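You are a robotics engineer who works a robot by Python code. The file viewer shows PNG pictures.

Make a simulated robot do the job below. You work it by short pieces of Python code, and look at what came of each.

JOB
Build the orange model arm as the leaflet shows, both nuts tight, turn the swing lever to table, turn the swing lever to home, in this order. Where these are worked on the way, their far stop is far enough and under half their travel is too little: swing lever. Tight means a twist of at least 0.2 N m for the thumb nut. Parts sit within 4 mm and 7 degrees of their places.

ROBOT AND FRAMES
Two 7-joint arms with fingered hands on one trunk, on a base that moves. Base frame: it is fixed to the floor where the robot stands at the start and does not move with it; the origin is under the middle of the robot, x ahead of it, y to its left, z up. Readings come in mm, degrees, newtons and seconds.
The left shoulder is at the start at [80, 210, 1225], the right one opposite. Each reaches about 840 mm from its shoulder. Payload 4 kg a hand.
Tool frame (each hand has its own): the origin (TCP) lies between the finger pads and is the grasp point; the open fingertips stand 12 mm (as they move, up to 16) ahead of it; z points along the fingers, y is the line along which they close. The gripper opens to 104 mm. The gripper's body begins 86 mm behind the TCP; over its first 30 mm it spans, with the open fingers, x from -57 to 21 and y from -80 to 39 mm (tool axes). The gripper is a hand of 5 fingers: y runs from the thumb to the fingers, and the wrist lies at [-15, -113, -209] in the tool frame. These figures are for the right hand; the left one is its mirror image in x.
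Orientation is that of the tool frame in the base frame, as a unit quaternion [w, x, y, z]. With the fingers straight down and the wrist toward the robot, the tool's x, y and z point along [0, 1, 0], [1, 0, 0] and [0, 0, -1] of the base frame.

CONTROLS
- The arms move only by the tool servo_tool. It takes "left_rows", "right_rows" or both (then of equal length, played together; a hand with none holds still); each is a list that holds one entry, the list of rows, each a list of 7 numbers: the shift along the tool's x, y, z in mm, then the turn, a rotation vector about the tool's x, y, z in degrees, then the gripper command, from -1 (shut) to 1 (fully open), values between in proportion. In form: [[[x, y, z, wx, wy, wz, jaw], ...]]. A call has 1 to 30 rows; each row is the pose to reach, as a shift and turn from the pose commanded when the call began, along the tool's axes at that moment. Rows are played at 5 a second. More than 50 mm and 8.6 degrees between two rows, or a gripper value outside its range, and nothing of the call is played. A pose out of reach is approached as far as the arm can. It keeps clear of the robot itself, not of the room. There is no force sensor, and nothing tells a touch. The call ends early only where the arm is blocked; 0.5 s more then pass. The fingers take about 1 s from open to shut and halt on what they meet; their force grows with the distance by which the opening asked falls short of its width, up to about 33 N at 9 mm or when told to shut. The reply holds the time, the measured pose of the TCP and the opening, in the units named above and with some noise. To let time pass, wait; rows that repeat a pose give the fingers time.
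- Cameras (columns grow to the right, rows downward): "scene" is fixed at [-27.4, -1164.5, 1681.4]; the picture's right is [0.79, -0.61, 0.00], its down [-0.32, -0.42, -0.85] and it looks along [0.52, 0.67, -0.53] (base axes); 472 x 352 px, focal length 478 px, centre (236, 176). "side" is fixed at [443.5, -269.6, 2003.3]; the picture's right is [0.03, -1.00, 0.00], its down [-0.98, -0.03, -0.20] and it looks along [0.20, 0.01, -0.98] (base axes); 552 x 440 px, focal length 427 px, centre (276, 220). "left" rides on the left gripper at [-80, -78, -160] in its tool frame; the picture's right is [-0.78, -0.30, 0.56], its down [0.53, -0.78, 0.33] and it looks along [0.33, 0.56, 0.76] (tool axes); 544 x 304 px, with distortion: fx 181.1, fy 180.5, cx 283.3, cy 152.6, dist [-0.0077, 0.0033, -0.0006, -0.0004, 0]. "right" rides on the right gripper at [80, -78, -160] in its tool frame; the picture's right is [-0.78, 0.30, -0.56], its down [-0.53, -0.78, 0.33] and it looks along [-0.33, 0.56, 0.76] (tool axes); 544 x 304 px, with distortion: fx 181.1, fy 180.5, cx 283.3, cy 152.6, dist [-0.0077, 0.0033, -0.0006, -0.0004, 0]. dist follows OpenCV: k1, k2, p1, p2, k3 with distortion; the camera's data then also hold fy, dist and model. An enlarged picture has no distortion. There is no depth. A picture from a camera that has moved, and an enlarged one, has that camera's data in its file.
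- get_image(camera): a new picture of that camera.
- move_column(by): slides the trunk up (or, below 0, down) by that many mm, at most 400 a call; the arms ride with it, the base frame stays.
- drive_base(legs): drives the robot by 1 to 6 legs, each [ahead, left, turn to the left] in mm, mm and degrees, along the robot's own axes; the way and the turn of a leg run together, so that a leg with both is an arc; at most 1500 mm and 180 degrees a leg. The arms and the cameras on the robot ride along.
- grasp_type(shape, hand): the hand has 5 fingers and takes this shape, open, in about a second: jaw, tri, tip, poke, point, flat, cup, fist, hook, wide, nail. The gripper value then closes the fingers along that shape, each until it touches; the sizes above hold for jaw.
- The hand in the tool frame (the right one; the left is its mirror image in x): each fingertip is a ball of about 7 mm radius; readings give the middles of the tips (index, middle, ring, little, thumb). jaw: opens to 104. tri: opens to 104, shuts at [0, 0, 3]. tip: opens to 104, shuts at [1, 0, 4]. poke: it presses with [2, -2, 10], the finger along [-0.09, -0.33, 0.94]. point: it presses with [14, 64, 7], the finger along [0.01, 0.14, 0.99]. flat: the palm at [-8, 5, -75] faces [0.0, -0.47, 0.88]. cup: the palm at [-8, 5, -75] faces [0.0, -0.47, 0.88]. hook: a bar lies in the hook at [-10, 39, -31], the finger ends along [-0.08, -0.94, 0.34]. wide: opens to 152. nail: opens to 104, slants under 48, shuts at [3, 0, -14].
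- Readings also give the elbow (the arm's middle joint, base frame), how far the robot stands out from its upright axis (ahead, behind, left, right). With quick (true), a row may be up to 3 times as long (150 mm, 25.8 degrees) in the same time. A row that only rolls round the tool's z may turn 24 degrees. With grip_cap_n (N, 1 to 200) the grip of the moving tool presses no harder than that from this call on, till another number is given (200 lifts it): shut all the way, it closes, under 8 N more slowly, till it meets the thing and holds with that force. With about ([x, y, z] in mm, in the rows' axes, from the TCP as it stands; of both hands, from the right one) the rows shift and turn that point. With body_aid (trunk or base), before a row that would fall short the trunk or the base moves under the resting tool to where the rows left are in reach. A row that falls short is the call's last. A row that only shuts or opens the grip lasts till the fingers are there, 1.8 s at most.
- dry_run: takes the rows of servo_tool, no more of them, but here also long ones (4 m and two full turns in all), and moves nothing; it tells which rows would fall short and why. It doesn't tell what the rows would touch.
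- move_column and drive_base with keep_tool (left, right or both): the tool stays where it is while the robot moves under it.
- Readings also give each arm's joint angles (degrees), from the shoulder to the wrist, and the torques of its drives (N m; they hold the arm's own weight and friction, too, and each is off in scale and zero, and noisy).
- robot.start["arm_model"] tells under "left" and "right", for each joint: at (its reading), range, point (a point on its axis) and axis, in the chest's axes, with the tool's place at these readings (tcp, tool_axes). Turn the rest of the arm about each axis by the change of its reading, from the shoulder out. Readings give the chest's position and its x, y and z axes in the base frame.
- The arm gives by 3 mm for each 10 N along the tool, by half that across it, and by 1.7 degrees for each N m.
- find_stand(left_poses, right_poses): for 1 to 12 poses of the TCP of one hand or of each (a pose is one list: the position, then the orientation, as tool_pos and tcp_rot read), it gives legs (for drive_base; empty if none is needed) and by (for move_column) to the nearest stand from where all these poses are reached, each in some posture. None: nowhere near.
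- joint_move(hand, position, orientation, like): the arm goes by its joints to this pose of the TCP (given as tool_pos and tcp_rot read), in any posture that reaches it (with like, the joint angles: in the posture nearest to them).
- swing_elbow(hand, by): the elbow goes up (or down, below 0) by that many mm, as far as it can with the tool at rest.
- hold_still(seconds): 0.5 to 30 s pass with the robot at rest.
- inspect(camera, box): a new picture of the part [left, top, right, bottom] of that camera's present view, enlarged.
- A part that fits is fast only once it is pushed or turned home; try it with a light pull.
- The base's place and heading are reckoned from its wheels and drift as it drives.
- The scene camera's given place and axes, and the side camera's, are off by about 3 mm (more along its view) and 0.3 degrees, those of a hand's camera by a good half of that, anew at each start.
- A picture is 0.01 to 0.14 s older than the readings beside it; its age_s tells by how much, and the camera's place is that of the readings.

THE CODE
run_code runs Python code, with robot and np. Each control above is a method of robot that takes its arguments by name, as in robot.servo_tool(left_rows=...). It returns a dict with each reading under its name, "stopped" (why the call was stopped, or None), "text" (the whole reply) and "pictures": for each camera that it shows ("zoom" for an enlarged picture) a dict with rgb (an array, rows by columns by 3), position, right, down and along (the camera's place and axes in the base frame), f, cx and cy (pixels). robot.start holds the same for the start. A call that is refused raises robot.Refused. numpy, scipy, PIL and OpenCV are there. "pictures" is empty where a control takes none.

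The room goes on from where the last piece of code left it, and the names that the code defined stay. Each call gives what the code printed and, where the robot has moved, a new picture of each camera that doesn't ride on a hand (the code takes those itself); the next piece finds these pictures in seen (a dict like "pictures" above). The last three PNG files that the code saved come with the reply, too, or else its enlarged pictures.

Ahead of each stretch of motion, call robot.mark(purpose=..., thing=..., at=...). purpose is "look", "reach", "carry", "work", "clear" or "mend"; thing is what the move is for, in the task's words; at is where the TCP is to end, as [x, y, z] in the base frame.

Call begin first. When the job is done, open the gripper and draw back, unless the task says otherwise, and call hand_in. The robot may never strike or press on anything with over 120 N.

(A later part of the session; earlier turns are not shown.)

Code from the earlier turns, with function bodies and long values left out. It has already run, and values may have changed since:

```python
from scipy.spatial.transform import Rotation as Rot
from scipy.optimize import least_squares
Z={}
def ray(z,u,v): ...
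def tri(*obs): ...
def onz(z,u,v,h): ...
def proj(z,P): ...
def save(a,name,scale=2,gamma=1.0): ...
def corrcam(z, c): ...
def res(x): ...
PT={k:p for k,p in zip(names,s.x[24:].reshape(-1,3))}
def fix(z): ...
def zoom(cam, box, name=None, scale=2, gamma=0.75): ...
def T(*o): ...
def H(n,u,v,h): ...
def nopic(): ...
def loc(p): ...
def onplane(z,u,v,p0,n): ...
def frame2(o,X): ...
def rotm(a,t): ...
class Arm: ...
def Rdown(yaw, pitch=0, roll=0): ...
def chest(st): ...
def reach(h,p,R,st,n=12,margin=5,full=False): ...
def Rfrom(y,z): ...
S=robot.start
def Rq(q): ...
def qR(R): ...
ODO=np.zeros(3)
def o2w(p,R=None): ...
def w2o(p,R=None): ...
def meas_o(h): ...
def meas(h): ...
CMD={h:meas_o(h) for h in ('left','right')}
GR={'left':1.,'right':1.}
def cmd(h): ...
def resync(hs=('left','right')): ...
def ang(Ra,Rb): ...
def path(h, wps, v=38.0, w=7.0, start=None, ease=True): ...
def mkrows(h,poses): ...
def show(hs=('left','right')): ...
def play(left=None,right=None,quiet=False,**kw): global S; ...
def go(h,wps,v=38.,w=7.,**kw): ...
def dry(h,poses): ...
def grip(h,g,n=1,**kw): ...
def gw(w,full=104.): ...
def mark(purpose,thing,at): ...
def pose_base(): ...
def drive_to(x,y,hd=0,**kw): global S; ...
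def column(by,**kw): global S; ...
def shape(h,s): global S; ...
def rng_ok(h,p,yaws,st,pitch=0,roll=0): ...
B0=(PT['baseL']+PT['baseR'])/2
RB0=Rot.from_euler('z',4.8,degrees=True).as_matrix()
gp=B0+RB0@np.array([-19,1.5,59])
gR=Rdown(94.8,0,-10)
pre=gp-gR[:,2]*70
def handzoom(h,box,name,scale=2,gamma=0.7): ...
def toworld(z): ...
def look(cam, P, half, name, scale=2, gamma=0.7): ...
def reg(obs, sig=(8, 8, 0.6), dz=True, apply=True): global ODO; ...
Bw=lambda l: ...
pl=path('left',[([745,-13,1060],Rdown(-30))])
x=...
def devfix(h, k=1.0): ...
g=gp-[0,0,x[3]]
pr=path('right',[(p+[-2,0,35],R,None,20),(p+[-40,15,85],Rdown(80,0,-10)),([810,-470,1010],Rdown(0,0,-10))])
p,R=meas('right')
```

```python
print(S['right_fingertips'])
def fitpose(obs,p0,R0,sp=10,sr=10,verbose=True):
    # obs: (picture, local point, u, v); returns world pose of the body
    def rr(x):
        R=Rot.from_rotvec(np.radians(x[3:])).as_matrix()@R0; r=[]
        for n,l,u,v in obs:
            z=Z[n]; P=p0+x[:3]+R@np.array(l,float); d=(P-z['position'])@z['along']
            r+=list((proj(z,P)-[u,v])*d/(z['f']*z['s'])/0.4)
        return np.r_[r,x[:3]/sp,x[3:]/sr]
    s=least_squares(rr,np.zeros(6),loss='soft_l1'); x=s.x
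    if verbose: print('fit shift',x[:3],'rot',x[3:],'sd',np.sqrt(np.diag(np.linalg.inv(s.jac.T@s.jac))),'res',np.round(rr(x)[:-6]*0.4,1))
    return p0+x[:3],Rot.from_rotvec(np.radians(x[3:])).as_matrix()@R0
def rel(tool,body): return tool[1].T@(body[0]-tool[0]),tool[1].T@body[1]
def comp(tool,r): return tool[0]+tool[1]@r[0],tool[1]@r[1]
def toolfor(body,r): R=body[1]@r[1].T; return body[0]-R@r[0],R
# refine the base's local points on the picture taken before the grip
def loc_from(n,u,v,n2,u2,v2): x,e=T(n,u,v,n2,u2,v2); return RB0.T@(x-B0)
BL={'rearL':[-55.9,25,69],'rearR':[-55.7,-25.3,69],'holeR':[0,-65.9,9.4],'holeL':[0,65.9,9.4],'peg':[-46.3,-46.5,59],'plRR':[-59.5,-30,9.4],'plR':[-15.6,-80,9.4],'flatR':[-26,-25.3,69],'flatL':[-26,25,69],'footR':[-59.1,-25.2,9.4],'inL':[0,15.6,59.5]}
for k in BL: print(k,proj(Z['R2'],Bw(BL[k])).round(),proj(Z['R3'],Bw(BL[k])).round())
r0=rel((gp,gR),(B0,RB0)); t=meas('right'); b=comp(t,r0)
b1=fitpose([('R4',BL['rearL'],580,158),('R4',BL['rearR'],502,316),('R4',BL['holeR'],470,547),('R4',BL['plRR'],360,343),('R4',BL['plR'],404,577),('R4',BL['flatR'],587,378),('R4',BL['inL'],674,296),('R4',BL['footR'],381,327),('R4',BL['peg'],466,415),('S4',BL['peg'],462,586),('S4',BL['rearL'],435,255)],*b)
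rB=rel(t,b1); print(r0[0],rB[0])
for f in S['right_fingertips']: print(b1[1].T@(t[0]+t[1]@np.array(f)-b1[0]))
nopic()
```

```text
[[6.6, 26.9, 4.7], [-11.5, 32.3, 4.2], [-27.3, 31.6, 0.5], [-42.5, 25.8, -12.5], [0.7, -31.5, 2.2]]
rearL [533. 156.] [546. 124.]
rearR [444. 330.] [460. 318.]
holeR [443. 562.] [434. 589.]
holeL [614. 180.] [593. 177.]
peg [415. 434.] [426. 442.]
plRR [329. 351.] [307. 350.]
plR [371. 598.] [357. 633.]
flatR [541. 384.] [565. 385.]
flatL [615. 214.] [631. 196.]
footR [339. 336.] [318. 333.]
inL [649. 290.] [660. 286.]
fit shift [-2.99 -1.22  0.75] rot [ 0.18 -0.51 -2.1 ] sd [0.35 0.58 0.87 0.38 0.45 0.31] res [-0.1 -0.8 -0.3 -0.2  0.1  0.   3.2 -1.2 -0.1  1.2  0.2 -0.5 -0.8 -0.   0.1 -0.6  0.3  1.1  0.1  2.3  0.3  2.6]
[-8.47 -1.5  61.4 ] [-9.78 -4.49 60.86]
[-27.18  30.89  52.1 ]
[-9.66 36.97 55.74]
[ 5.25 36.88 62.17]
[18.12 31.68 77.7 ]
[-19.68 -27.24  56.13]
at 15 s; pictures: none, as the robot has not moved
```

```python
drive_to(215,-165,0)
show(); print(S['right_fingertips'])
st=(215,-165,0,1225)
for yaw in (-45,-30,0):
    r=reach('left',[589,187,980],Rdown(yaw),st,n=40,full=True)
    i=np.argsort(r[1][:,1]); print(yaw); print(np.c_[r[0],r[1]][i[::4]].round())
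p,R=meas('right')
handzoom('right',[130,40,400,250],'R5')
```

```text
None [220.1, -164.9, 0.7] [222.4, -166.9, 1224.4]
left at [ 571.44  234.84 1060.  ] dev [0. 0. 0.] rot [0. 0. 0.] w 102.0 q [  -1.  102.   88.  109.  -75. -115. -132.] el [ 591.   20. 1286.]
right at [ 642.7  -220.44 1008.2 ] dev [0. 0. 0.] rot [0. 0. 0.] w 38.7 q [  18.   65.  -75.  116.   30. -115.   68.] el [ 551. -478. 1094.]
[[6.6, 26.9, 4.7], [-10.0, 33.1, 4.8], [-26.6, 32.6, -0.6], [-42.5, 25.5, -12.0], [-0.5, -31.5, 3.8]]
-45
[[  -7.   94.  101.  107.  -69. -109. -144.  590.   -8. 1250.]
 [  79.   37.  -42.  107. -112.  110.  134.  316.  214.  977.]
 [  80.   38.  -44.  107. -111.  109.  134.  312.  218.  980.]
 [  81.   39.  -46.  107.   70. -108.  -45.  308.  222.  982.]
 [  82.   40.  -47.  107. -109.  107.  135.  305.  226.  985.]
 [  84.   41.  -50.  107.   72. -105.  -44.  299.  233.  990.]
 [  89.   45.  -57.  107.   77. -100.  -43.  283.  251. 1006.]
 [  97.   59.  -74.  107.   88.  -85.  -41.  246.  295. 1065.]
 [  88.  118. -124.  107.  -19.   33.  100.  286.  304. 1377.]
 [ 100.   86.  -95.  107.  110.  -59.  -45.  225.  337. 1203.]]
-30
[[ -11.   87.   97.  114.  123.  110.   51.  586.  -30. 1214.]
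 [  76.   31.  -36.  114.   57. -110.  -37.  318.  184.  959.]
 [  77.   31.  -38.  114.   58. -109.  -36.  316.  187.  961.]
 [  78.   32.  -39.  114.   58. -109.  -36.  314.  189.  962.]
 [  79.   32.  -40.  114. -121.  108.  144.  312.  191.  963.]
 [  80.   33.  -41.  114.   59. -108.  -35.  309.  194.  964.]
 [  86.   36.  -50.  114.   64. -103.  -33.  291.  213.  975.]
 [  94.   43.  -61.  114.   69.  -96.  -29.  266.  241.  999.]
 [  93.  118. -121.  114.  145.  -23.  -53.  265.  305. 1373.]]
0
[[  56.   20.  -17.  125. -151.  110.  160.  337.  117.  936.]
 [  56.   20.  -17.  125.   29. -110.  -20.  337.  117.  936.]
 [  56.   20.  -17.  125.   30. -110.  -20.  337.  117.  936.]
 [  59.   20.  -20.  125.   30. -109.  -19.  334.  121.  937.]
 [  75.   23.  -39.  125. -144.  106.  167.  311.  149.  943.]
 [  92.   33.  -61.  125.   44.  -98.   -3.  272.  199.  968.]
 [ -76.  -61.   96.  125.   59.  -75.   15.  212.  293. 1076.]]
at 18 s; pictures: scene, side, R5.png
```

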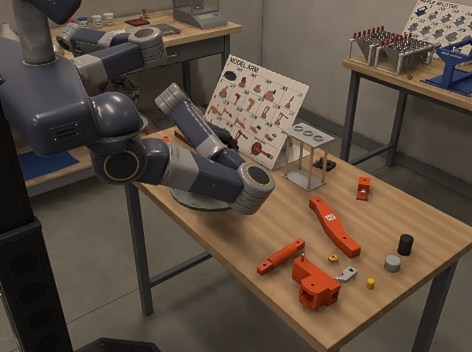

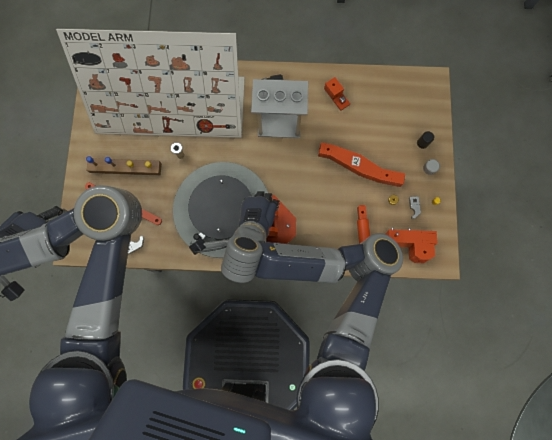

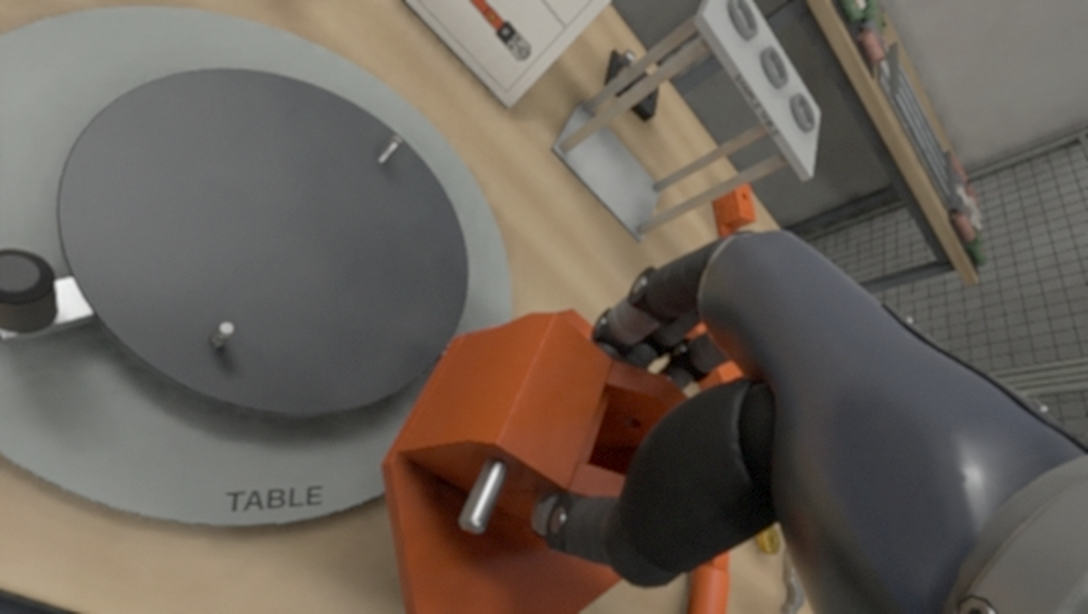

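```python
reg([('R5',PT['studN'],226,328),('R5',PT['studF'],399,140),('R5',PT['lever'],11,272),('R5',PT['wristH'],746,196),('R5',PT['stNR'],811,176)])
def jmove(h,p,R,like=None):
    global S
    po,Ro=w2o(p,R); kw={} if like is None else {'like':[float(x) for x in like]}
    S=robot.joint_move(hand=h,position=[float(x) for x in po],orientation=qR(Ro),**kw); CMD[h]=(po,Ro); print(S['stopped']); show()
mark('reach','thumb nut',[589,187,863])
jmove('left',[589,187,950],Rdown(-45),[88,45,-57,105,75,-98,-43])
look('left',[590,170,860],110,'L3')
```

```text
ODO [-0.92 -5.08 -0.75 -1.94] res mm [ 0.2 -0.1 -0.4 -0.9  0.2  0.3 -1.7  0.2  0.6  0.2]
None
left at [589.03 186.13 950.5 ] dev [ 0.03 -0.87  0.5 ] rot [0.02 0.26 0.15] w 102.0 q [  91.   39.  -58.  107.   72. -101.  -48.] el [274. 225. 984.]
right at [ 645.3  -227.04 1008.2 ] dev [-0.1  0.   0. ] rot [0. 0. 0.] w 39.0 q [  19.   65.  -75.  116.   30. -115.   68.] el [ 551. -478. 1094.]
at 25 s; pictures: scene, side, L3.png
```

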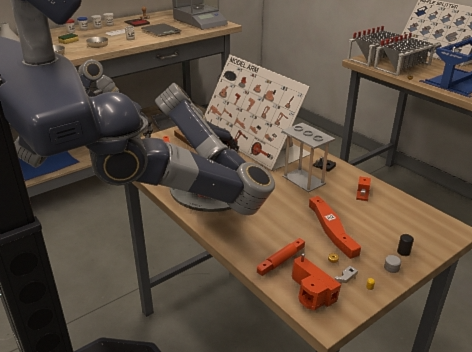

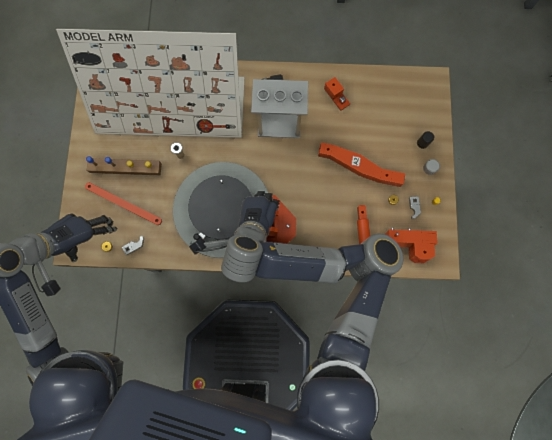

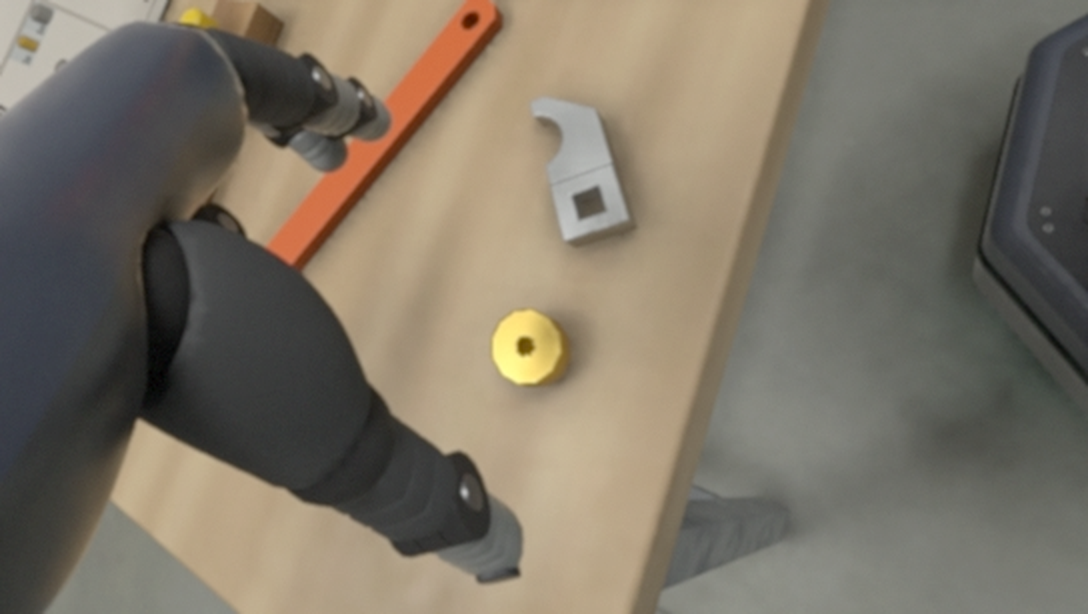

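```python
oL=[('L3',PT['nutL'],526,346),('L3',PT['jawL'],589,203),('L3',PT['linkR'],470,20)]
oR=[('R5',PT['studN'],226,328),('R5',PT['studF'],399,140),('R5',PT['lever'],11,272),('R5',PT['wristH'],746,196),('R5',PT['stNR'],811,176)]
reg(oL,sig=(3,3,.3),apply=False)
x=reg(oL+oR,sig=(3,3,.3))
n=onz(Z['L3'],526,346,865); print(n, onz(Z['L3'],589,203,862.9))
R=Rdown(-45); g=np.array([n[0],n[1],863.5])-R[:,1]*0.5
go('left',[(g+[0,0,35],R,gw(55)),(g,R,gw(42))],v=26)
grip('left',-1,grip_cap_n=14)
print(S['left_fingertips'])
look('left',g,45,'L4')
```

```text
ODO [-1.18 -4.86 -0.78  0.28] res mm [-0.   0.3 -0.1 -0.2  0.1 -0.1]
ODO [-0.73 -5.08 -0.81 -1.51] res mm [-0.2  0.3 -0.2 -0.5 -0.3 -0.7  0.   0.2 -0.7 -0.6  0.1  0.6 -2.3  0.   0.1  0.3]
[589.82 186.31 865.  ] [584.66 130.19 862.9 ]
left at [590.54 187.23 863.6 ] dev [1.08 0.57 0.1 ] rot [0.02 0.26 0.09] w 43.9 q [ 98.  28. -66. 100.  61. -94. -62.] el [259. 171. 955.]
left at [590.25 187.54 863.7 ] dev [0.78 0.88 0.2 ] rot [0.02 0.26 0.09] w 20.7 q [ 98.  28. -66. 100.  61. -94. -62.] el [259. 171. 955.]
[[-8.6, 15.7, 3.8], [8.7, 16.3, 4.4], [25.0, -7.3, -56.1], [35.9, -8.7, -62.2], [-0.1, -19.0, 2.8]]
at 28 s; pictures: scene, side, L4.png
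```

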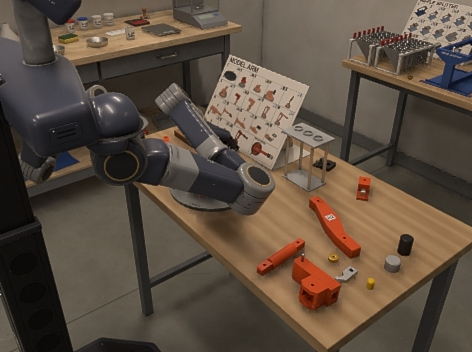

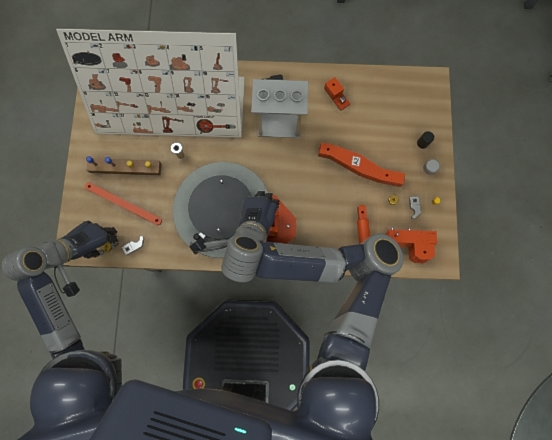

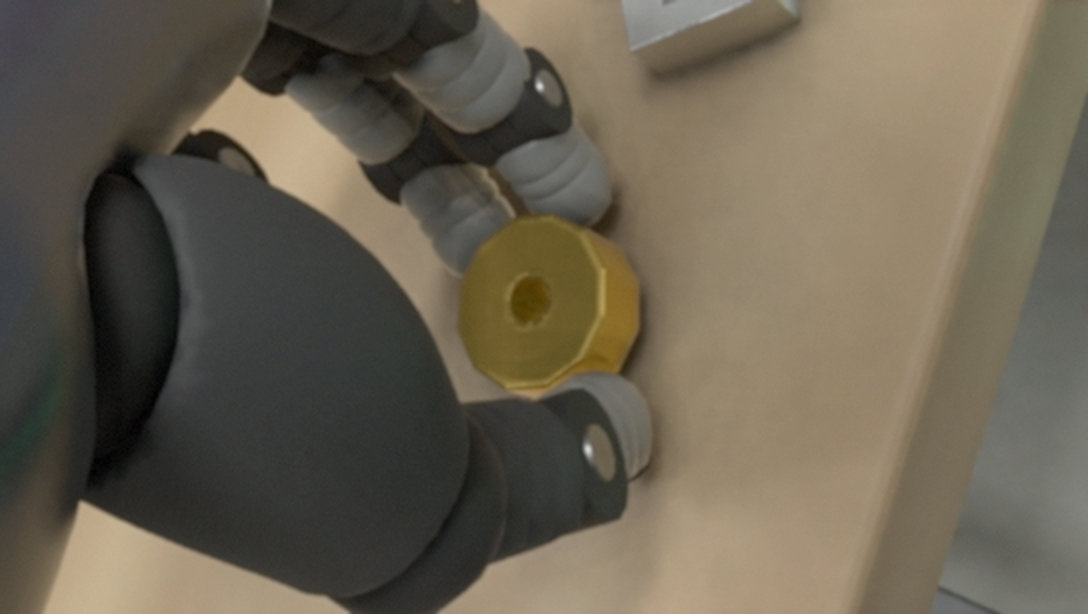

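```python
nutTopTool=rel(meas('left'),(onz(Z['L4'],531,299,865),np.eye(3)))[0]; print('nut top in tool',nutTopTool)
MO=np.r_[((PT['studN']+PT['studF'])/2)[:2],886.2]; MR=Rot.from_euler('z',-90.24,degrees=True).as_matrix()
Mw=lambda l: MO+MR@np.array(l,float)
tp,tR=toolfor((MO+[0,0,31],MR),rB); print(tp)
mark('carry','base of the model arm',tp-[0,0,31])
pr=path('right',[(tp+[-15,-35,22],tR),(tp,tR)],v=22)
p,R=cmd('left')
pl=path('left',[(p+[2,0,40],R,None,20),([680,130,980],Rdown(-52)),([815,35,985],Rdown(-60))])
print(dry('left',pl)); print(dry('right',pr))
play(left=pl,right=pr)
look('right',Mw([-10,-50,30]),55,'R6')
look('left',Mw([0,50,30]),55,'L6')
```

```text
nut top in tool [-0.44  1.35 -1.3 ]
[707.89 -97.02 975.34]
every row is in reach
left fingertips at the last pose, as now bent (base frame): [[814.0, 23.0, 981.0], [829.0, 33.0, 981.0], [831.0, 60.0, 1041.0], [840.0, 67.0, 1047.0], [804.0, 58.0, 982.0]]
every row is in reach
right fingertips at the last pose, as now bent (base frame): [[735.0, -86.0, 970.0], [741.0, -102.0, 974.0], [741.0, -117.0, 980.0], [737.0, -131.0, 994.0], [676.0, -94.0, 973.0]]
left at [815.51  34.43 983.6 ] dev [ 0.51 -0.57 -1.4 ] rot [0.   0.   0.29] w 20.2 q [ 38.  65. -53.  67.  76. -82. -44.] el [ 497.  220. 1084.]
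right at [710.14 -96.29 976.2 ] dev [2.26 0.74 0.86] rot [ 0.03 -0.19  0.07] w 39.0 q [ -4.  76. -82.  84.  36. -99.  75.] el [ 592. -371. 1149.]
at 32 s; pictures: scene, side, R6.png, L6.png
```

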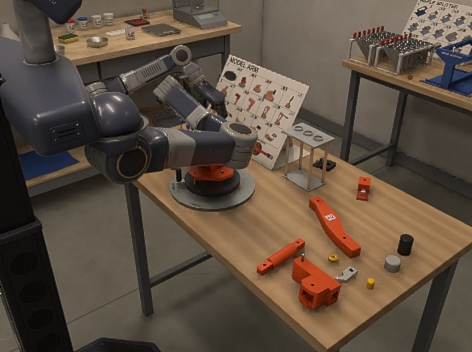

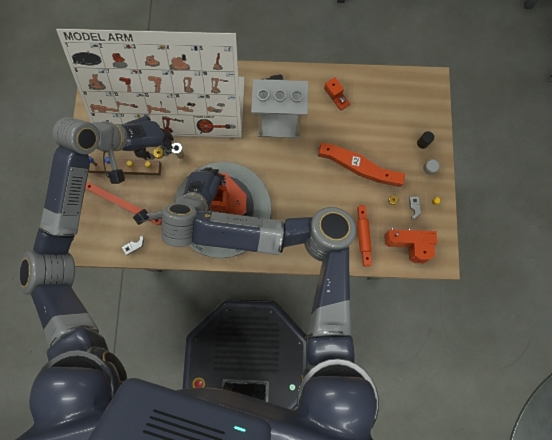

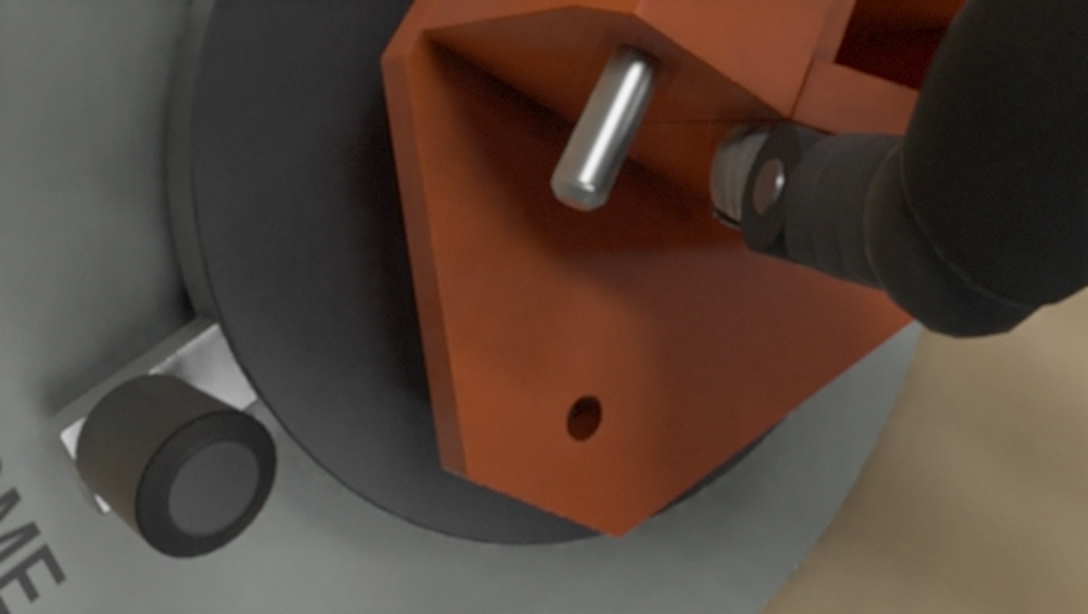

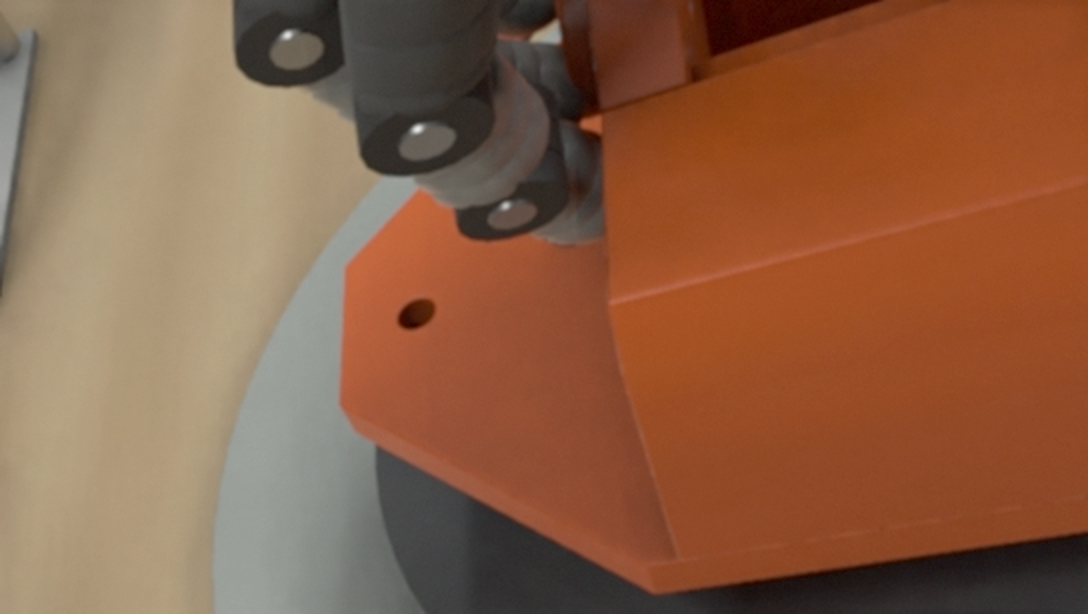

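```python
look('scene',Mw([0,0,55]),85,'C6')
look('side',Mw([10,0,55]),100,'S6')
```

```text
at 32 s; pictures: C6.png, S6.png
```

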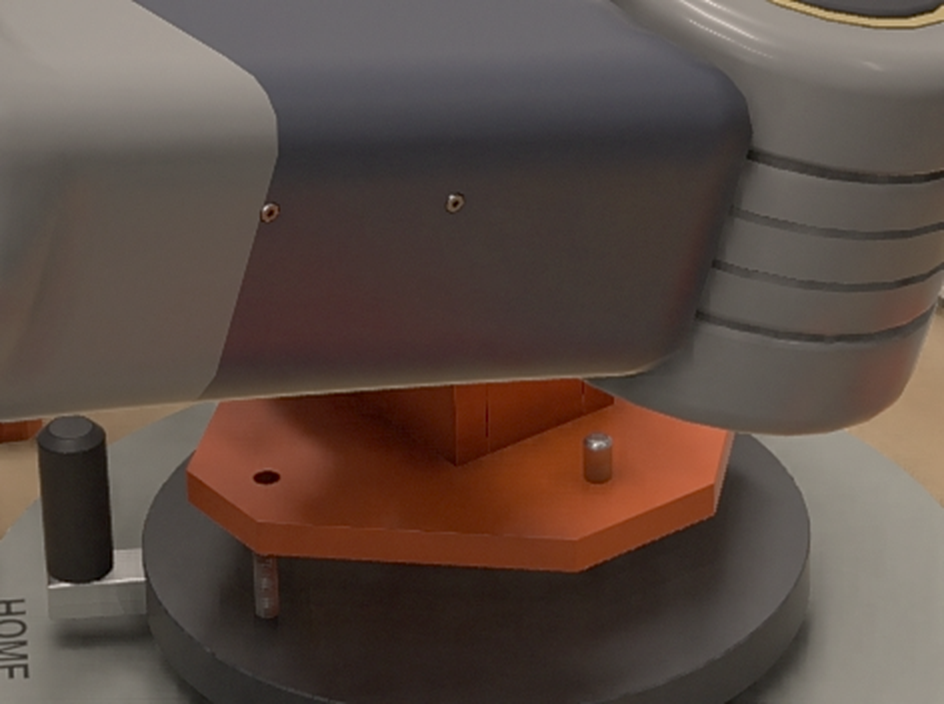

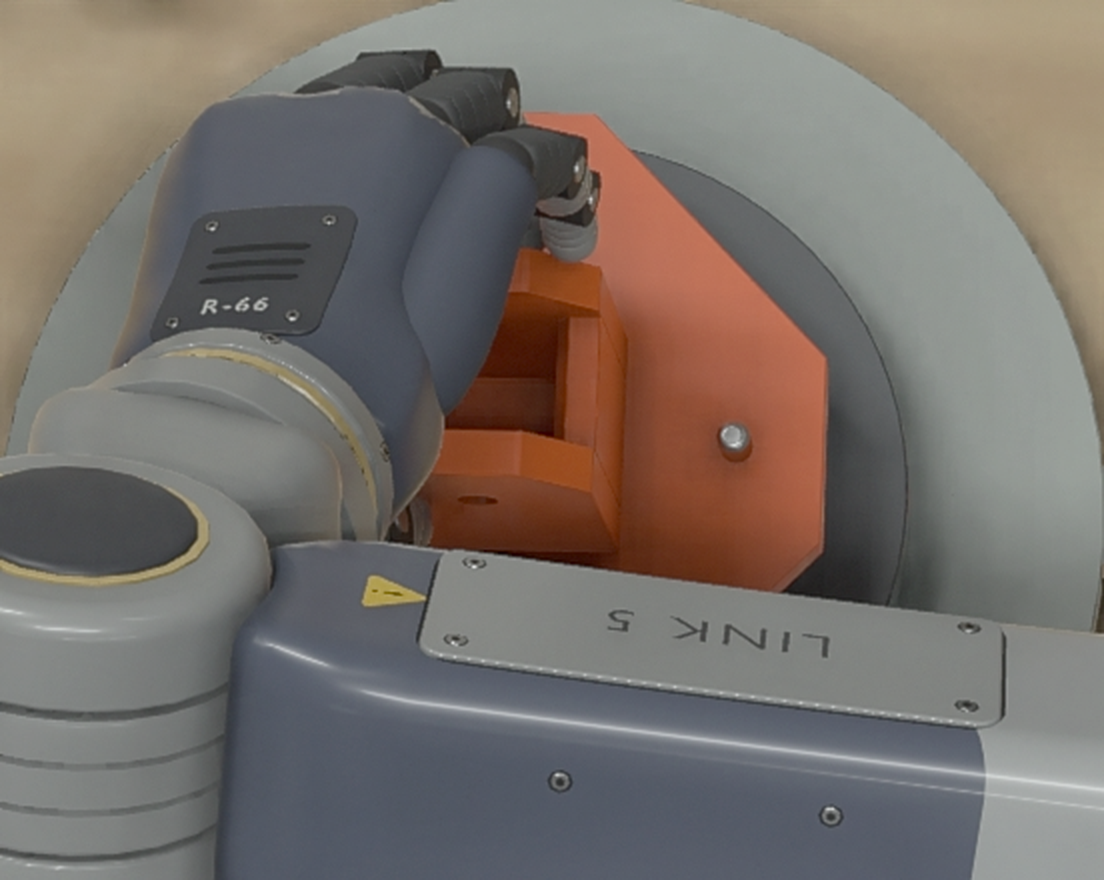

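```python
from scipy.ndimage import map_coordinates, gaussian_filter
def snap(n,P,Tn,search=8,sig=1.0,pol=0):
    # strongest edge near the projection of 3D points P (tangents Tn); returns pixel coords and strengths
    z=Z[n]; s=z['s']; im=gaussian_filter(z['rgb'].astype(float),(sig,sig,0)); a=proj(z,P); b=proj(z,P+Tn*0.5); t=b-a; t/=np.linalg.norm(t,axis=1)[:,None]; nr=np.c_[-t[:,1],t[:,0]]
    ds=np.arange(-search,search+.01,0.5); out=[];st=[]
    for ai,ni,ti in zip(a,nr,t):
        pr=0
        for k in (-3,0,3):
            q=(ai+ds[:,None]*ni+k*ti)/s-0.5; pr=pr+np.stack([map_coordinates(im[...,c],[q[:,1],q[:,0]],order=1,mode='nearest') for c in range(3)],1)
        g=np.linalg.norm(np.gradient(pr/3,axis=0),axis=1); i=g.argmax(); w=g*(g>0.7*g[i])*(np.abs(ds-ds[i])<3); out.append(ai+ni*(w@ds)/w.sum()); st.append(g[i])
    return np.array(out),np.array(st)
def circ(c,r,a0=0,a1=360,n=36):
    a=np.radians(np.linspace(a0,a1,n)); return np.array(c)+r*np.c_[np.cos(a),np.sin(a),0*a],np.c_[-np.sin(a),np.cos(a),0*a]
P,Tn=circ(MO,87); e,st=snap('tt_side',P,Tn,12); W=np.array([H('tt_side',u,v,886.2) for u,v in e])
s=least_squares(lambda x:np.linalg.norm(W[:,:2]-x[:2],axis=1)-x[2],[703,-117,87],loss='cauchy',f_scale=0.2); print('disc',s.x,np.round(s.fun,1))
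DISC=(np.r_[s.x[:2],886.2],s.x[2])
def fitall(obs,p0,R0,anch=(),circs=(),sp=10,sr=10,hs=(1.2,0.2),verbose=True):
    # obs: body points; anch: (pic, world point,u,v); circs: (pic, centre, r, u, v) horizontal circles; hand pictures get their own small pose corrections
    hp=sorted(set(o[0] for o in list(obs)+list(anch)+list(circs) if Z[o[0]]['cam'] in('left','right')))
    hk=sorted(set(Z[n]['cam'] for n in hp))
    def rr(x):
        R=Rot.from_rotvec(np.radians(x[3:6])).as_matrix()@R0; r=[]
        zz={n:corrcam(Z[n],x[6+6*hk.index(Z[n]['cam']):][:6]) for n in hp}
        for n,l,u,v in list(obs):
            z=zz.get(n,Z[n]); P=p0+x[:3]+R@np.array(l,float); d=(P-z['position'])@z['along']; r+=list((proj(z,P)-[u,v])*d/(z['f']*z['s'])/0.4)
        for n,P,u,v in anch:
            z=zz.get(n,Z[n]); P=np.array(P); d=(P-z['position'])@z['along']; r+=list((proj(z,P)-[u,v])*d/(z['f']*z['s'])/0.4)
        for n,c,rad,u,v in circs:
            z=zz.get(n,Z[n]); r.append((np.linalg.norm(onz(z,u,v,c[2])-c)-rad)/0.5)
        pr=[x[:3]/sp,x[3:6]/sr]+[x[6+6*i:12+6*i]/np.repeat(hs,3) for i in range(len(hk))]
        return np.r_[r,np.concatenate(pr)]
    s=least_squares(rr,np.zeros(6+6*len(hk)),loss='soft_l1'); x=s.x
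    if verbose: print('fit shift',x[:3],'rot',x[3:6],'sd',np.sqrt(np.diag(np.linalg.inv(s.jac.T@s.jac)))[:6],'\n cams',hk,x[6:],'\n res',np.round(rr(x)[:-len(x)]*0.4,1))
    return p0+x[:3],Rot.from_rotvec(np.radians(x[3:6])).as_matrix()@R0
t=9.4;a=15.6;b=79.8;fx=71.5;fy=21.8
ob=[('C6',[0,-65.9,t],266,477),('C6',[-a,-b,t],187,471),('C6',[a,-b,t],259,521),('C6',[a,-b,0],260,553),('C6',[fx,-fy,t],580,541),('C6',[fx,-fy,0],579,572),('C6',[fx,fy,t],715,483),('C6',[26,-25.2,t],457,465),('C6',[52,0,21],598,439),
('S6',[a,b,t],598,115),('S6',[fx,fy,t],825,357),('S6',[fx,-fy,t],820,549),('S6',[52,0,21],734,435)]
b2=fitall(ob,MO+[0,0,31],MR)
ob+=[('R6',[0,-65.9,t],584,418),('R6',[-a,-b,t],466,476),('R6',[a,-b,t],622,537),('R6',BL['rearR'],637,15),('L6',[0,65.9,t],416,313),('L6',[a,b,t],346,267),('L6',[-a,b,t],340,404),('L6',[-60,30,t],650,568),('L6',BL['rearL'],611,302)]
cc=[('R6',*DISC,u,v) for u,v in [(191,150),(218,322),(510,545)]]+[('L6',*DISC,u,v) for u,v in [(377,470),(397,565)]]
b2=fitall(ob,MO+[0,0,31],MR,anch=[('R6',PT['lever'],213,487)],circs=cc)
print('holes',b2[0]+b2[1]@[0,-65.9,0]-PT['studN'],b2[0]+b2[1]@[0,65.9,0]-PT['studF'])
nopic()
```

```text
disc [ 703.82 -117.14   87.56] [ 0.  -0.  -0.1 -0.2 -0.2 -0.1 -0.1 -0.   0.   0.1  0.1  0.2  0.3  0.4 -0.4  0.4 -0.3 -0.2 -0.1 -0.   0.1  0.1  0.1  0.  -0.  -0.  -0.1 -0.2 -0.3  0.8  0.6
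  0.4  0.3  0.2  0.1  0. ]
fit shift [ 1.92  1.42 -0.1 ] rot [0.62 0.23 1.13] sd [0.46 0.3  0.81 0.71 0.46 0.43] 
 cams [] [] 
 res [ 0.5  0.1  0.1 -0.3 -0.3  0.1 -0.2  0.  -0.6 -0.4 -0.3 -0.2 -0.2 -0.   0.3  0.8  0.3  0.2 -0.9 -0.2  0.2  0.3  0.1 -1.7  0.2  0.2]
fit shift [ 2.31  1.47 -0.32] rot [0.56 0.21 0.85] sd [0.21 0.23 0.32 0.23 0.26 0.18] 
 cams ['left', 'right'] [ 0.67  0.03 -0.18  0.02 -0.01  0.05 -0.7  -0.41  0.53  0.13 -0.04  0.  ] 
 res [ 0.6  0.1  0.3 -0.4 -0.3  0.  -0.2 -0.1 -0.6 -0.3 -0.3 -0.1 -0.1  0.1  0.4  0.9  0.3  0.3 -0.5 -0.5  0.3  0.3 -0.  -1.7  0.2  0.1  0.1 -0.1  0.6  0.4 -0.7
  0.1 -0.2 -0.1  0.3  0.1 -0.1 -0.  -0.1 -0.1 -0.3  0.   0.4  0.   0.2 -0.1 -0.4  0.2  0.4 -0.1  0.1]
holes [2.23 0.49 8.27] [2.39 2.45 7.79]
at 32 s; pictures: none, as the robot has not moved
```

```python
rc=rel(cmd('right'),b2)   # body relative to the commanded tool pose
def bgo(h,r,poses,v=10,w=3,**kw):
    go(h,[(*toolfor(b,r),None) for b in poses],v=v,w=w,**kw)
d0=meas('right')[0]-cmd('right')[0]
bgo('right',rc,[(MO+[0,0,26],MR)],v=5,quiet=True)
bgo('right',rc,[(MO+[0,0,17],MR)],v=3.5)
print('dev change',meas('right')[0]-cmd('right')[0]-d0)
look('scene',Mw([0,0,35]),85,'C7')
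look('left',Mw([0,50,30]),55,'L7')
```

```text
right at [705.62 -98.02 967.4 ] dev [-0.03 -0.07  5.92] rot [-0.07 -0.23  0.05] w 39.0 q [  -4.   74.  -82.   83.   35. -100.   76.] el [ 590. -374. 1143.]
dev change [-2.29 -0.8   5.06]
at 34 s; pictures: scene, side, C7.png, L7.png
```

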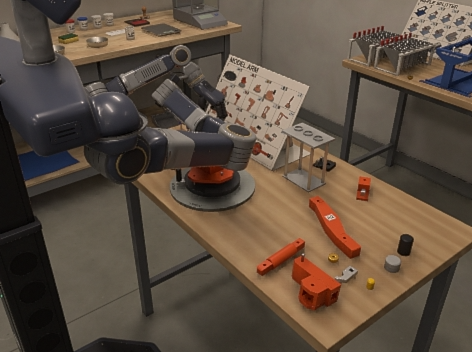

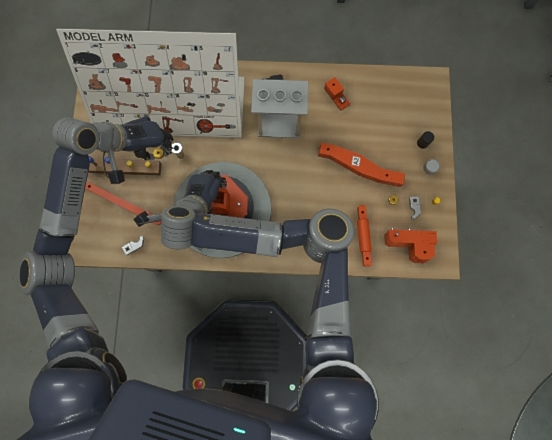

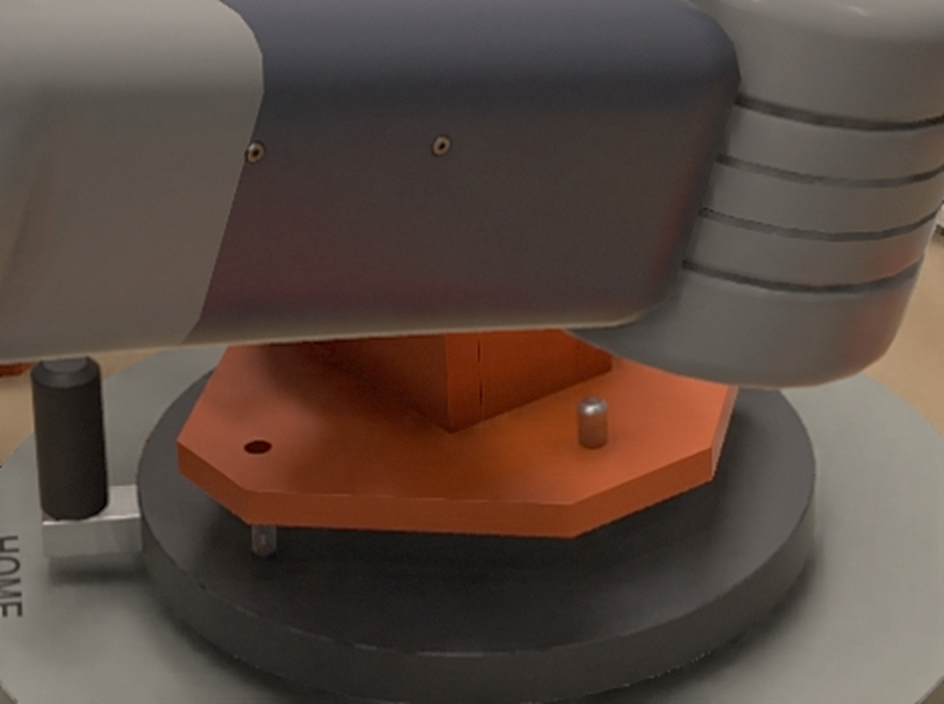

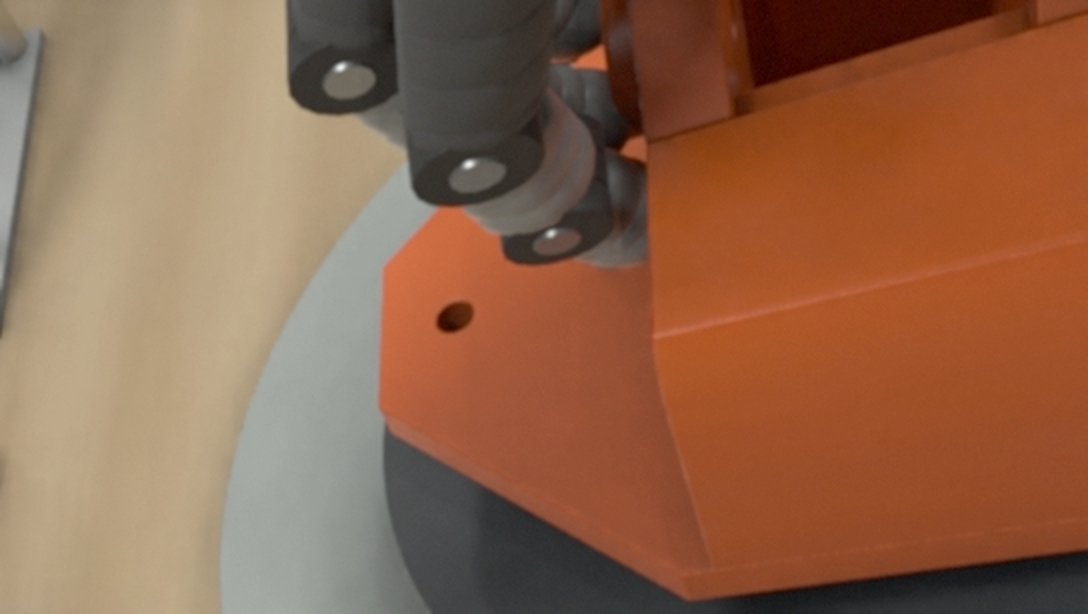

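```python
ob=[('C7',[0,-65.9,t],257,447),('C7',[-a,-b,t],177,441),('C7',[a,-b,t],250,491),('C7',[a,-b,0],252,524),('C7',[fx,-fy,t],574,505),('C7',[fx,-fy,0],573,537),('C7',[fx,fy,t],712,447),('C7',[26,-25.2,t],451,433),('C7',[52,0,21],593,403),
('L7',[0,65.9,t],454,316),('L7',[a,b,t],385,268),('L7',[-a,b,t],379,410),('L7',[-60,30,t],686,573),('L7',BL['rearL'],655,338)]
b3=fitall(ob,MO+[0,0,22.7],MR,circs=[('L7',*DISC,u,v) for u,v in [(384,455),(404,560)]])
print('holes',b3[0]+b3[1]@[0,-65.9,0]-PT['studN'],b3[0]+b3[1]@[0,65.9,0]-PT['studF'])
print(proj(Z['C7'],Mw([0,-65.9,0])),proj(Z['C7'],Mw([0,-65.9,22.7])))
nopic()
```

```text
fit shift [-1.29 -1.29 -0.14] rot [-1.56  0.38  0.59] sd [0.37 0.69 0.56 0.33 0.33 0.3 ] 
 cams ['left'] [ 0.12  0.64 -0.32 -0.14 -0.1   0.05] 
 res [ 0.6  0.2  0.3  0.  -0.4 -0.2 -0.4 -0.3 -0.5 -0.3  0.  -0.2 -0.  -0.   0.4  0.8  0.2  0.3  0.3  0.2 -0.4  0.2  0.1 -0.5 -0.1  0.3  0.3 -0.2 -0.2  0. ]
holes [-1.37 -1.96  0.36] [-1.21 -0.61 -0.52]
[265.26 552.04] [261.38 476.07]
at 34 s; pictures: none, as the robot has not moved
```

```python
def nudge(h,d=(0,0,0),rot=(0,0,0),about=None,n=2,g=None,**kw):
    p,R=cmd(h); ab=p if about is None else np.array(about,float); out=[]
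    for k in range(1,n+1):
        Q=Rot.from_rotvec(np.radians(np.array(rot,float))*k/n).as_matrix()
        out.append((ab+Q@(p-ab)+np.array(d,float)*k/n,Q@R,GR[h] if g is None else g))
    play(**{h:out},**kw)
nudge('right',(1.2,1.0,4.0),(0.3,0,-0.6),about=MO+[0,0,22],n=3)
look('scene',Mw([0,0,35]),85,'C7')
look('left',Mw([0,50,30]),55,'L7')
```

```text
right at [707.52 -98.15 965.4 ] dev [ 0.47 -0.89 -0.18] rot [0.12 0.05 0.13] w 39.0 q [ -4.  74. -82.  83.  35. -99.  76.] el [ 589. -372. 1143.]
at 35 s; pictures: scene, side, C7.png, L7.png
```

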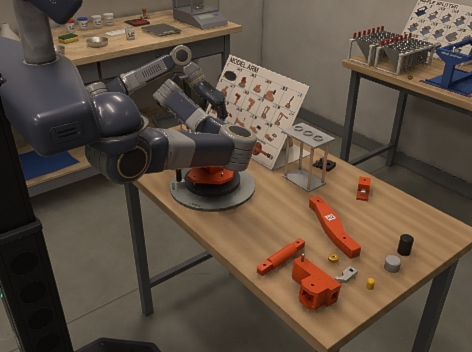

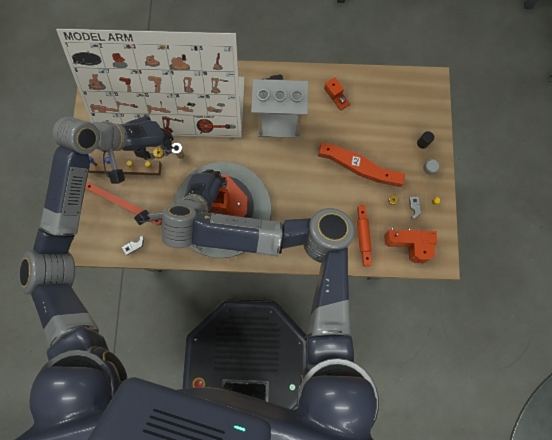

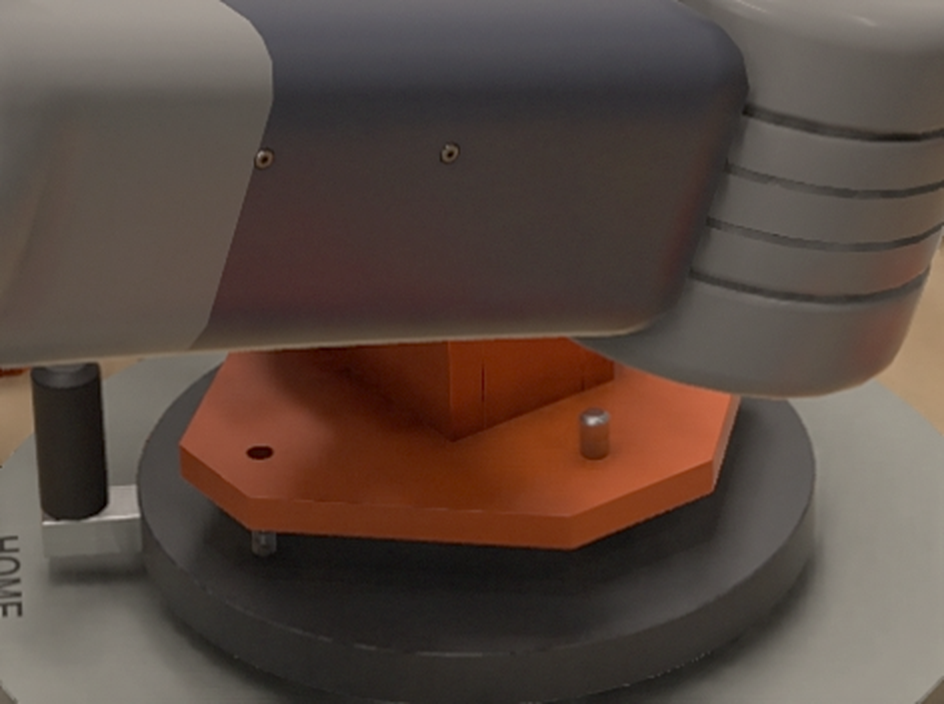

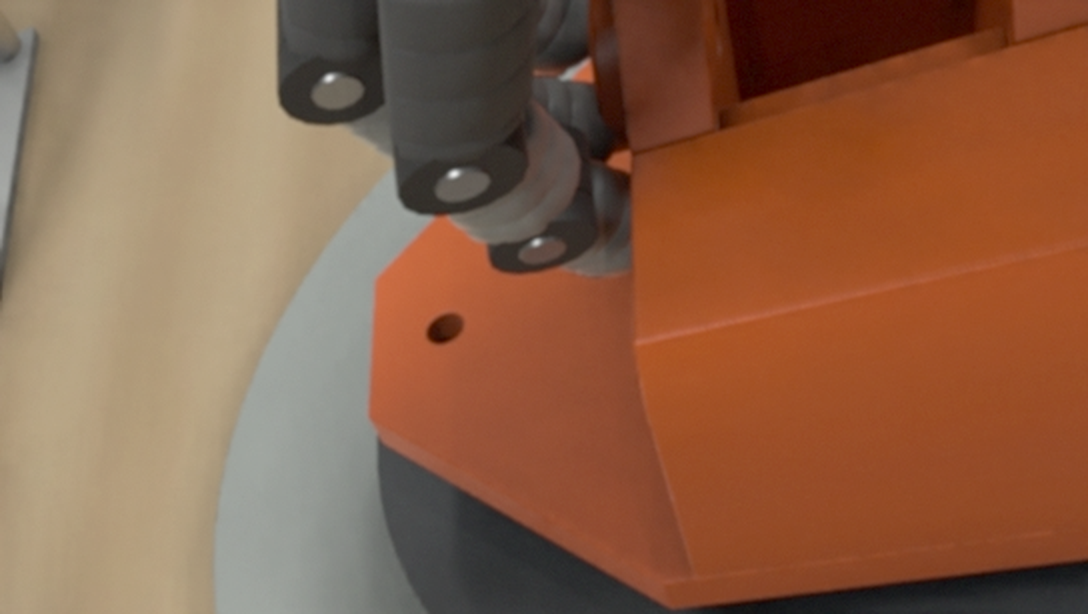

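```python
def dev(h): return meas(h)[0]-cmd(h)[0]
nudge('right',(0,0.4,-7),n=2)
if dev('right')[2]<3:
    nudge('right',(0,0,-16.5),n=4)
look('scene',Mw([0,0,35]),85,'C7')
look('left',Mw([0,50,20]),55,'L7')
```

```text
right at [706.72 -97.74 960.  ] dev [-0.33 -0.88  1.42] rot [ 0.12 -0.11  0.15] w 39.0 q [ -4.  74. -83.  83.  34. -99.  76.] el [ 591. -372. 1139.]
right at [708.02 -98.06 946.3 ] dev [ 0.97 -1.2   4.22] rot [ 0.12 -0.11  0.15] w 39.0 q [ -4.  72. -84.  82.  34. -97.  77.] el [ 586. -373. 1135.]
at 37 s; pictures: scene, side, C7.png, L7.png
```

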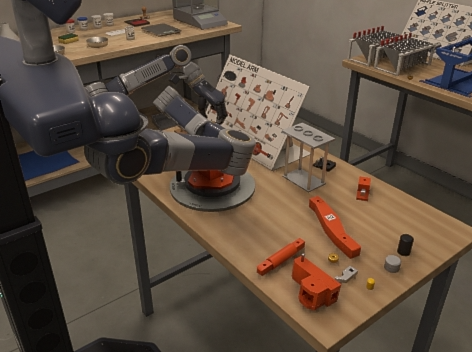

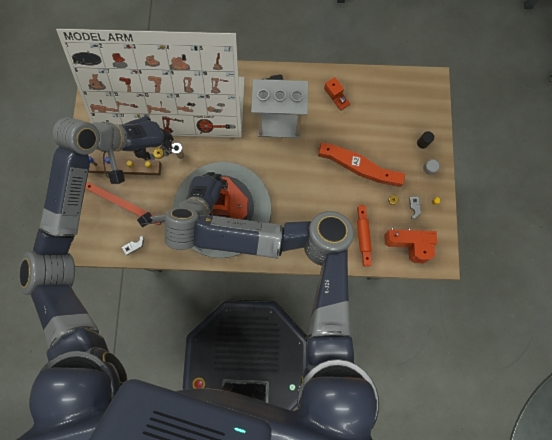

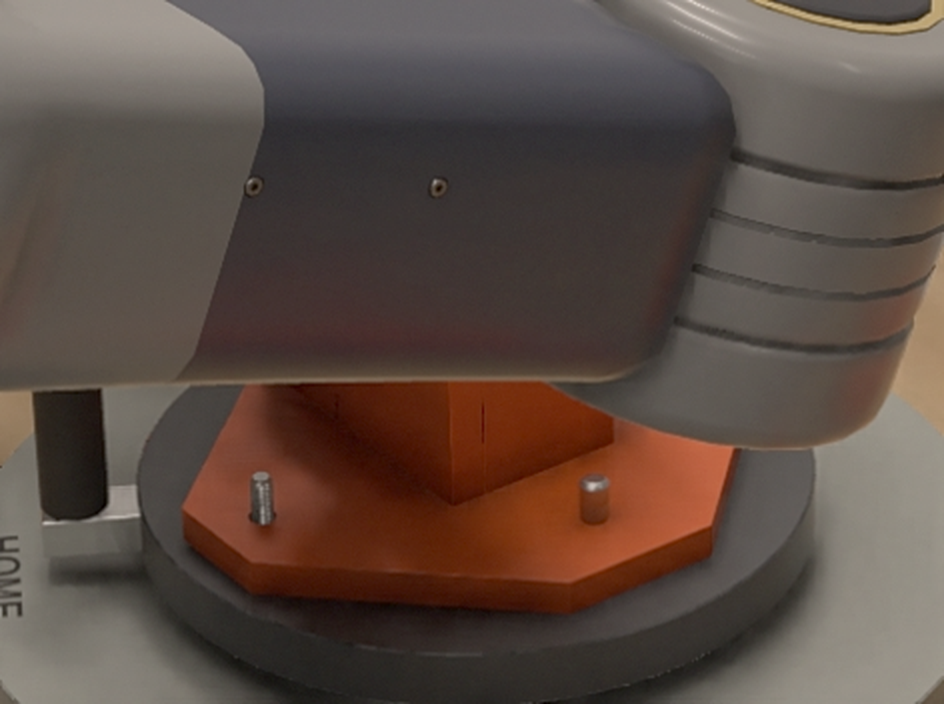

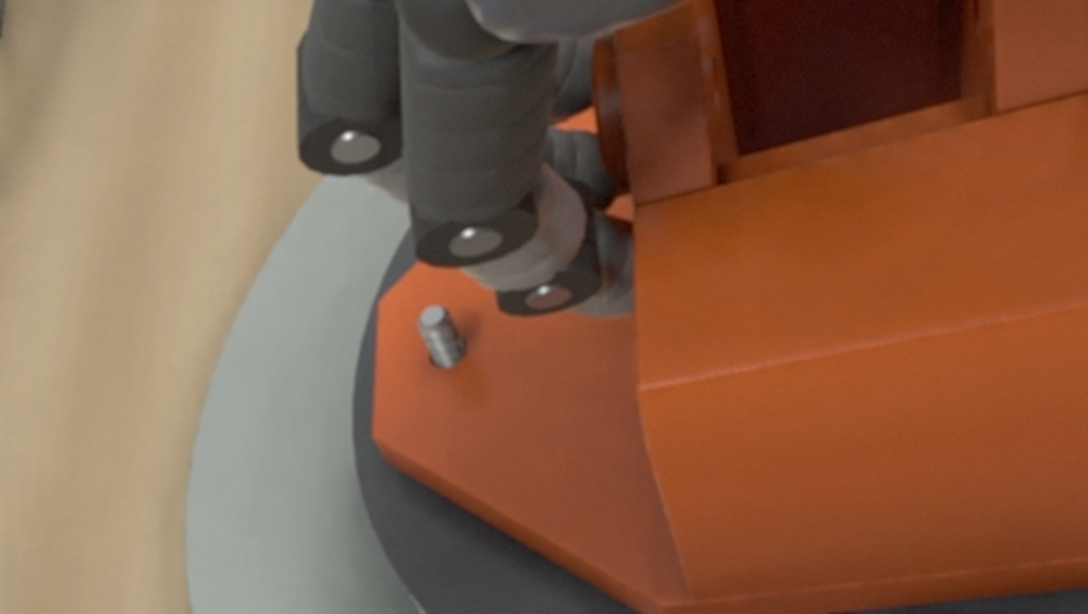

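```python
mark('clear','base of the model arm',[690,-150,1040])
p,R=cmd('right'); pm,_=meas('right')
pr=[(pm+[0,0,-1],R,gw(60)),(pm,R,gw(78))]
pr+=path('right',[(pm-R[:,2]*50,R,gw(80),25),([700,-250,1060],Rdown(0,0,-4),1),([744,-560,1000],Rdown(0)),([744,-589,950],Rdown(0))],start=pr[-1])
print(dry('right',pr))
play(right=pr)
shape('right','tri')
look('left',meas('left')[0],40,'L8')
sF=Mw([0,65.9,22.7]); sN=Mw([0,-65.9,22.7])
mark('carry','thumb nut',sF+[0,0,12])
R=Rdown(-45); tp=sF+[0,0,14+8]-R@nutTopTool
pl=path('left',[([790,-70,975],Rdown(-48)),(tp+[0,0,15],R,None,25),(tp,R,None,10)],v=30)
print(dry('left',pl))
play(left=pl)
look('left',sF,40,'L9')
look('scene',sF+[0,0,25],60,'C9')
```

```text
every row is in reach
right fingertips at the last pose, as now bent (base frame): [[778.0, -577.0, 946.0], [783.0, -594.0, 947.0], [783.0, -610.0, 950.0], [779.0, -626.0, 961.0], [719.0, -584.0, 946.0]]
right at [ 744.06 -590.32  950.6 ] dev [ 0.06 -1.32  0.6 ] rot [-0.16  0.    0.16] w 98.6 q [ 76.  63. -74.  87.  59. -66.   3.] el [ 346. -639. 1087.]
[[8.0, 57.7, 3.4], [-8.4, 58.9, 3.7], [-24.5, -6.7, -49.7], [-36.4, -9.1, -56.9], [-0.2, -59.9, 2.4]]
every row is in reach
left fingertips at the last pose, as now bent (base frame): [[775.0, -128.0, 927.0], [786.0, -116.0, 927.0], [784.0, -90.0, 996.0], [791.0, -80.0, 1000.0], [756.0, -99.0, 927.0]]
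left at [ 768.96 -116.52  930.4 ] dev [0.18 0.02 0.8 ] rot [ 0.09 -0.21 -0.38] w 20.4 q [ 29.  53. -64.  86.  51. -70.  -4.] el [ 490.  174. 1035.]
at 49 s; pictures: scene, side, L8.png, L9.png, C9.png
```

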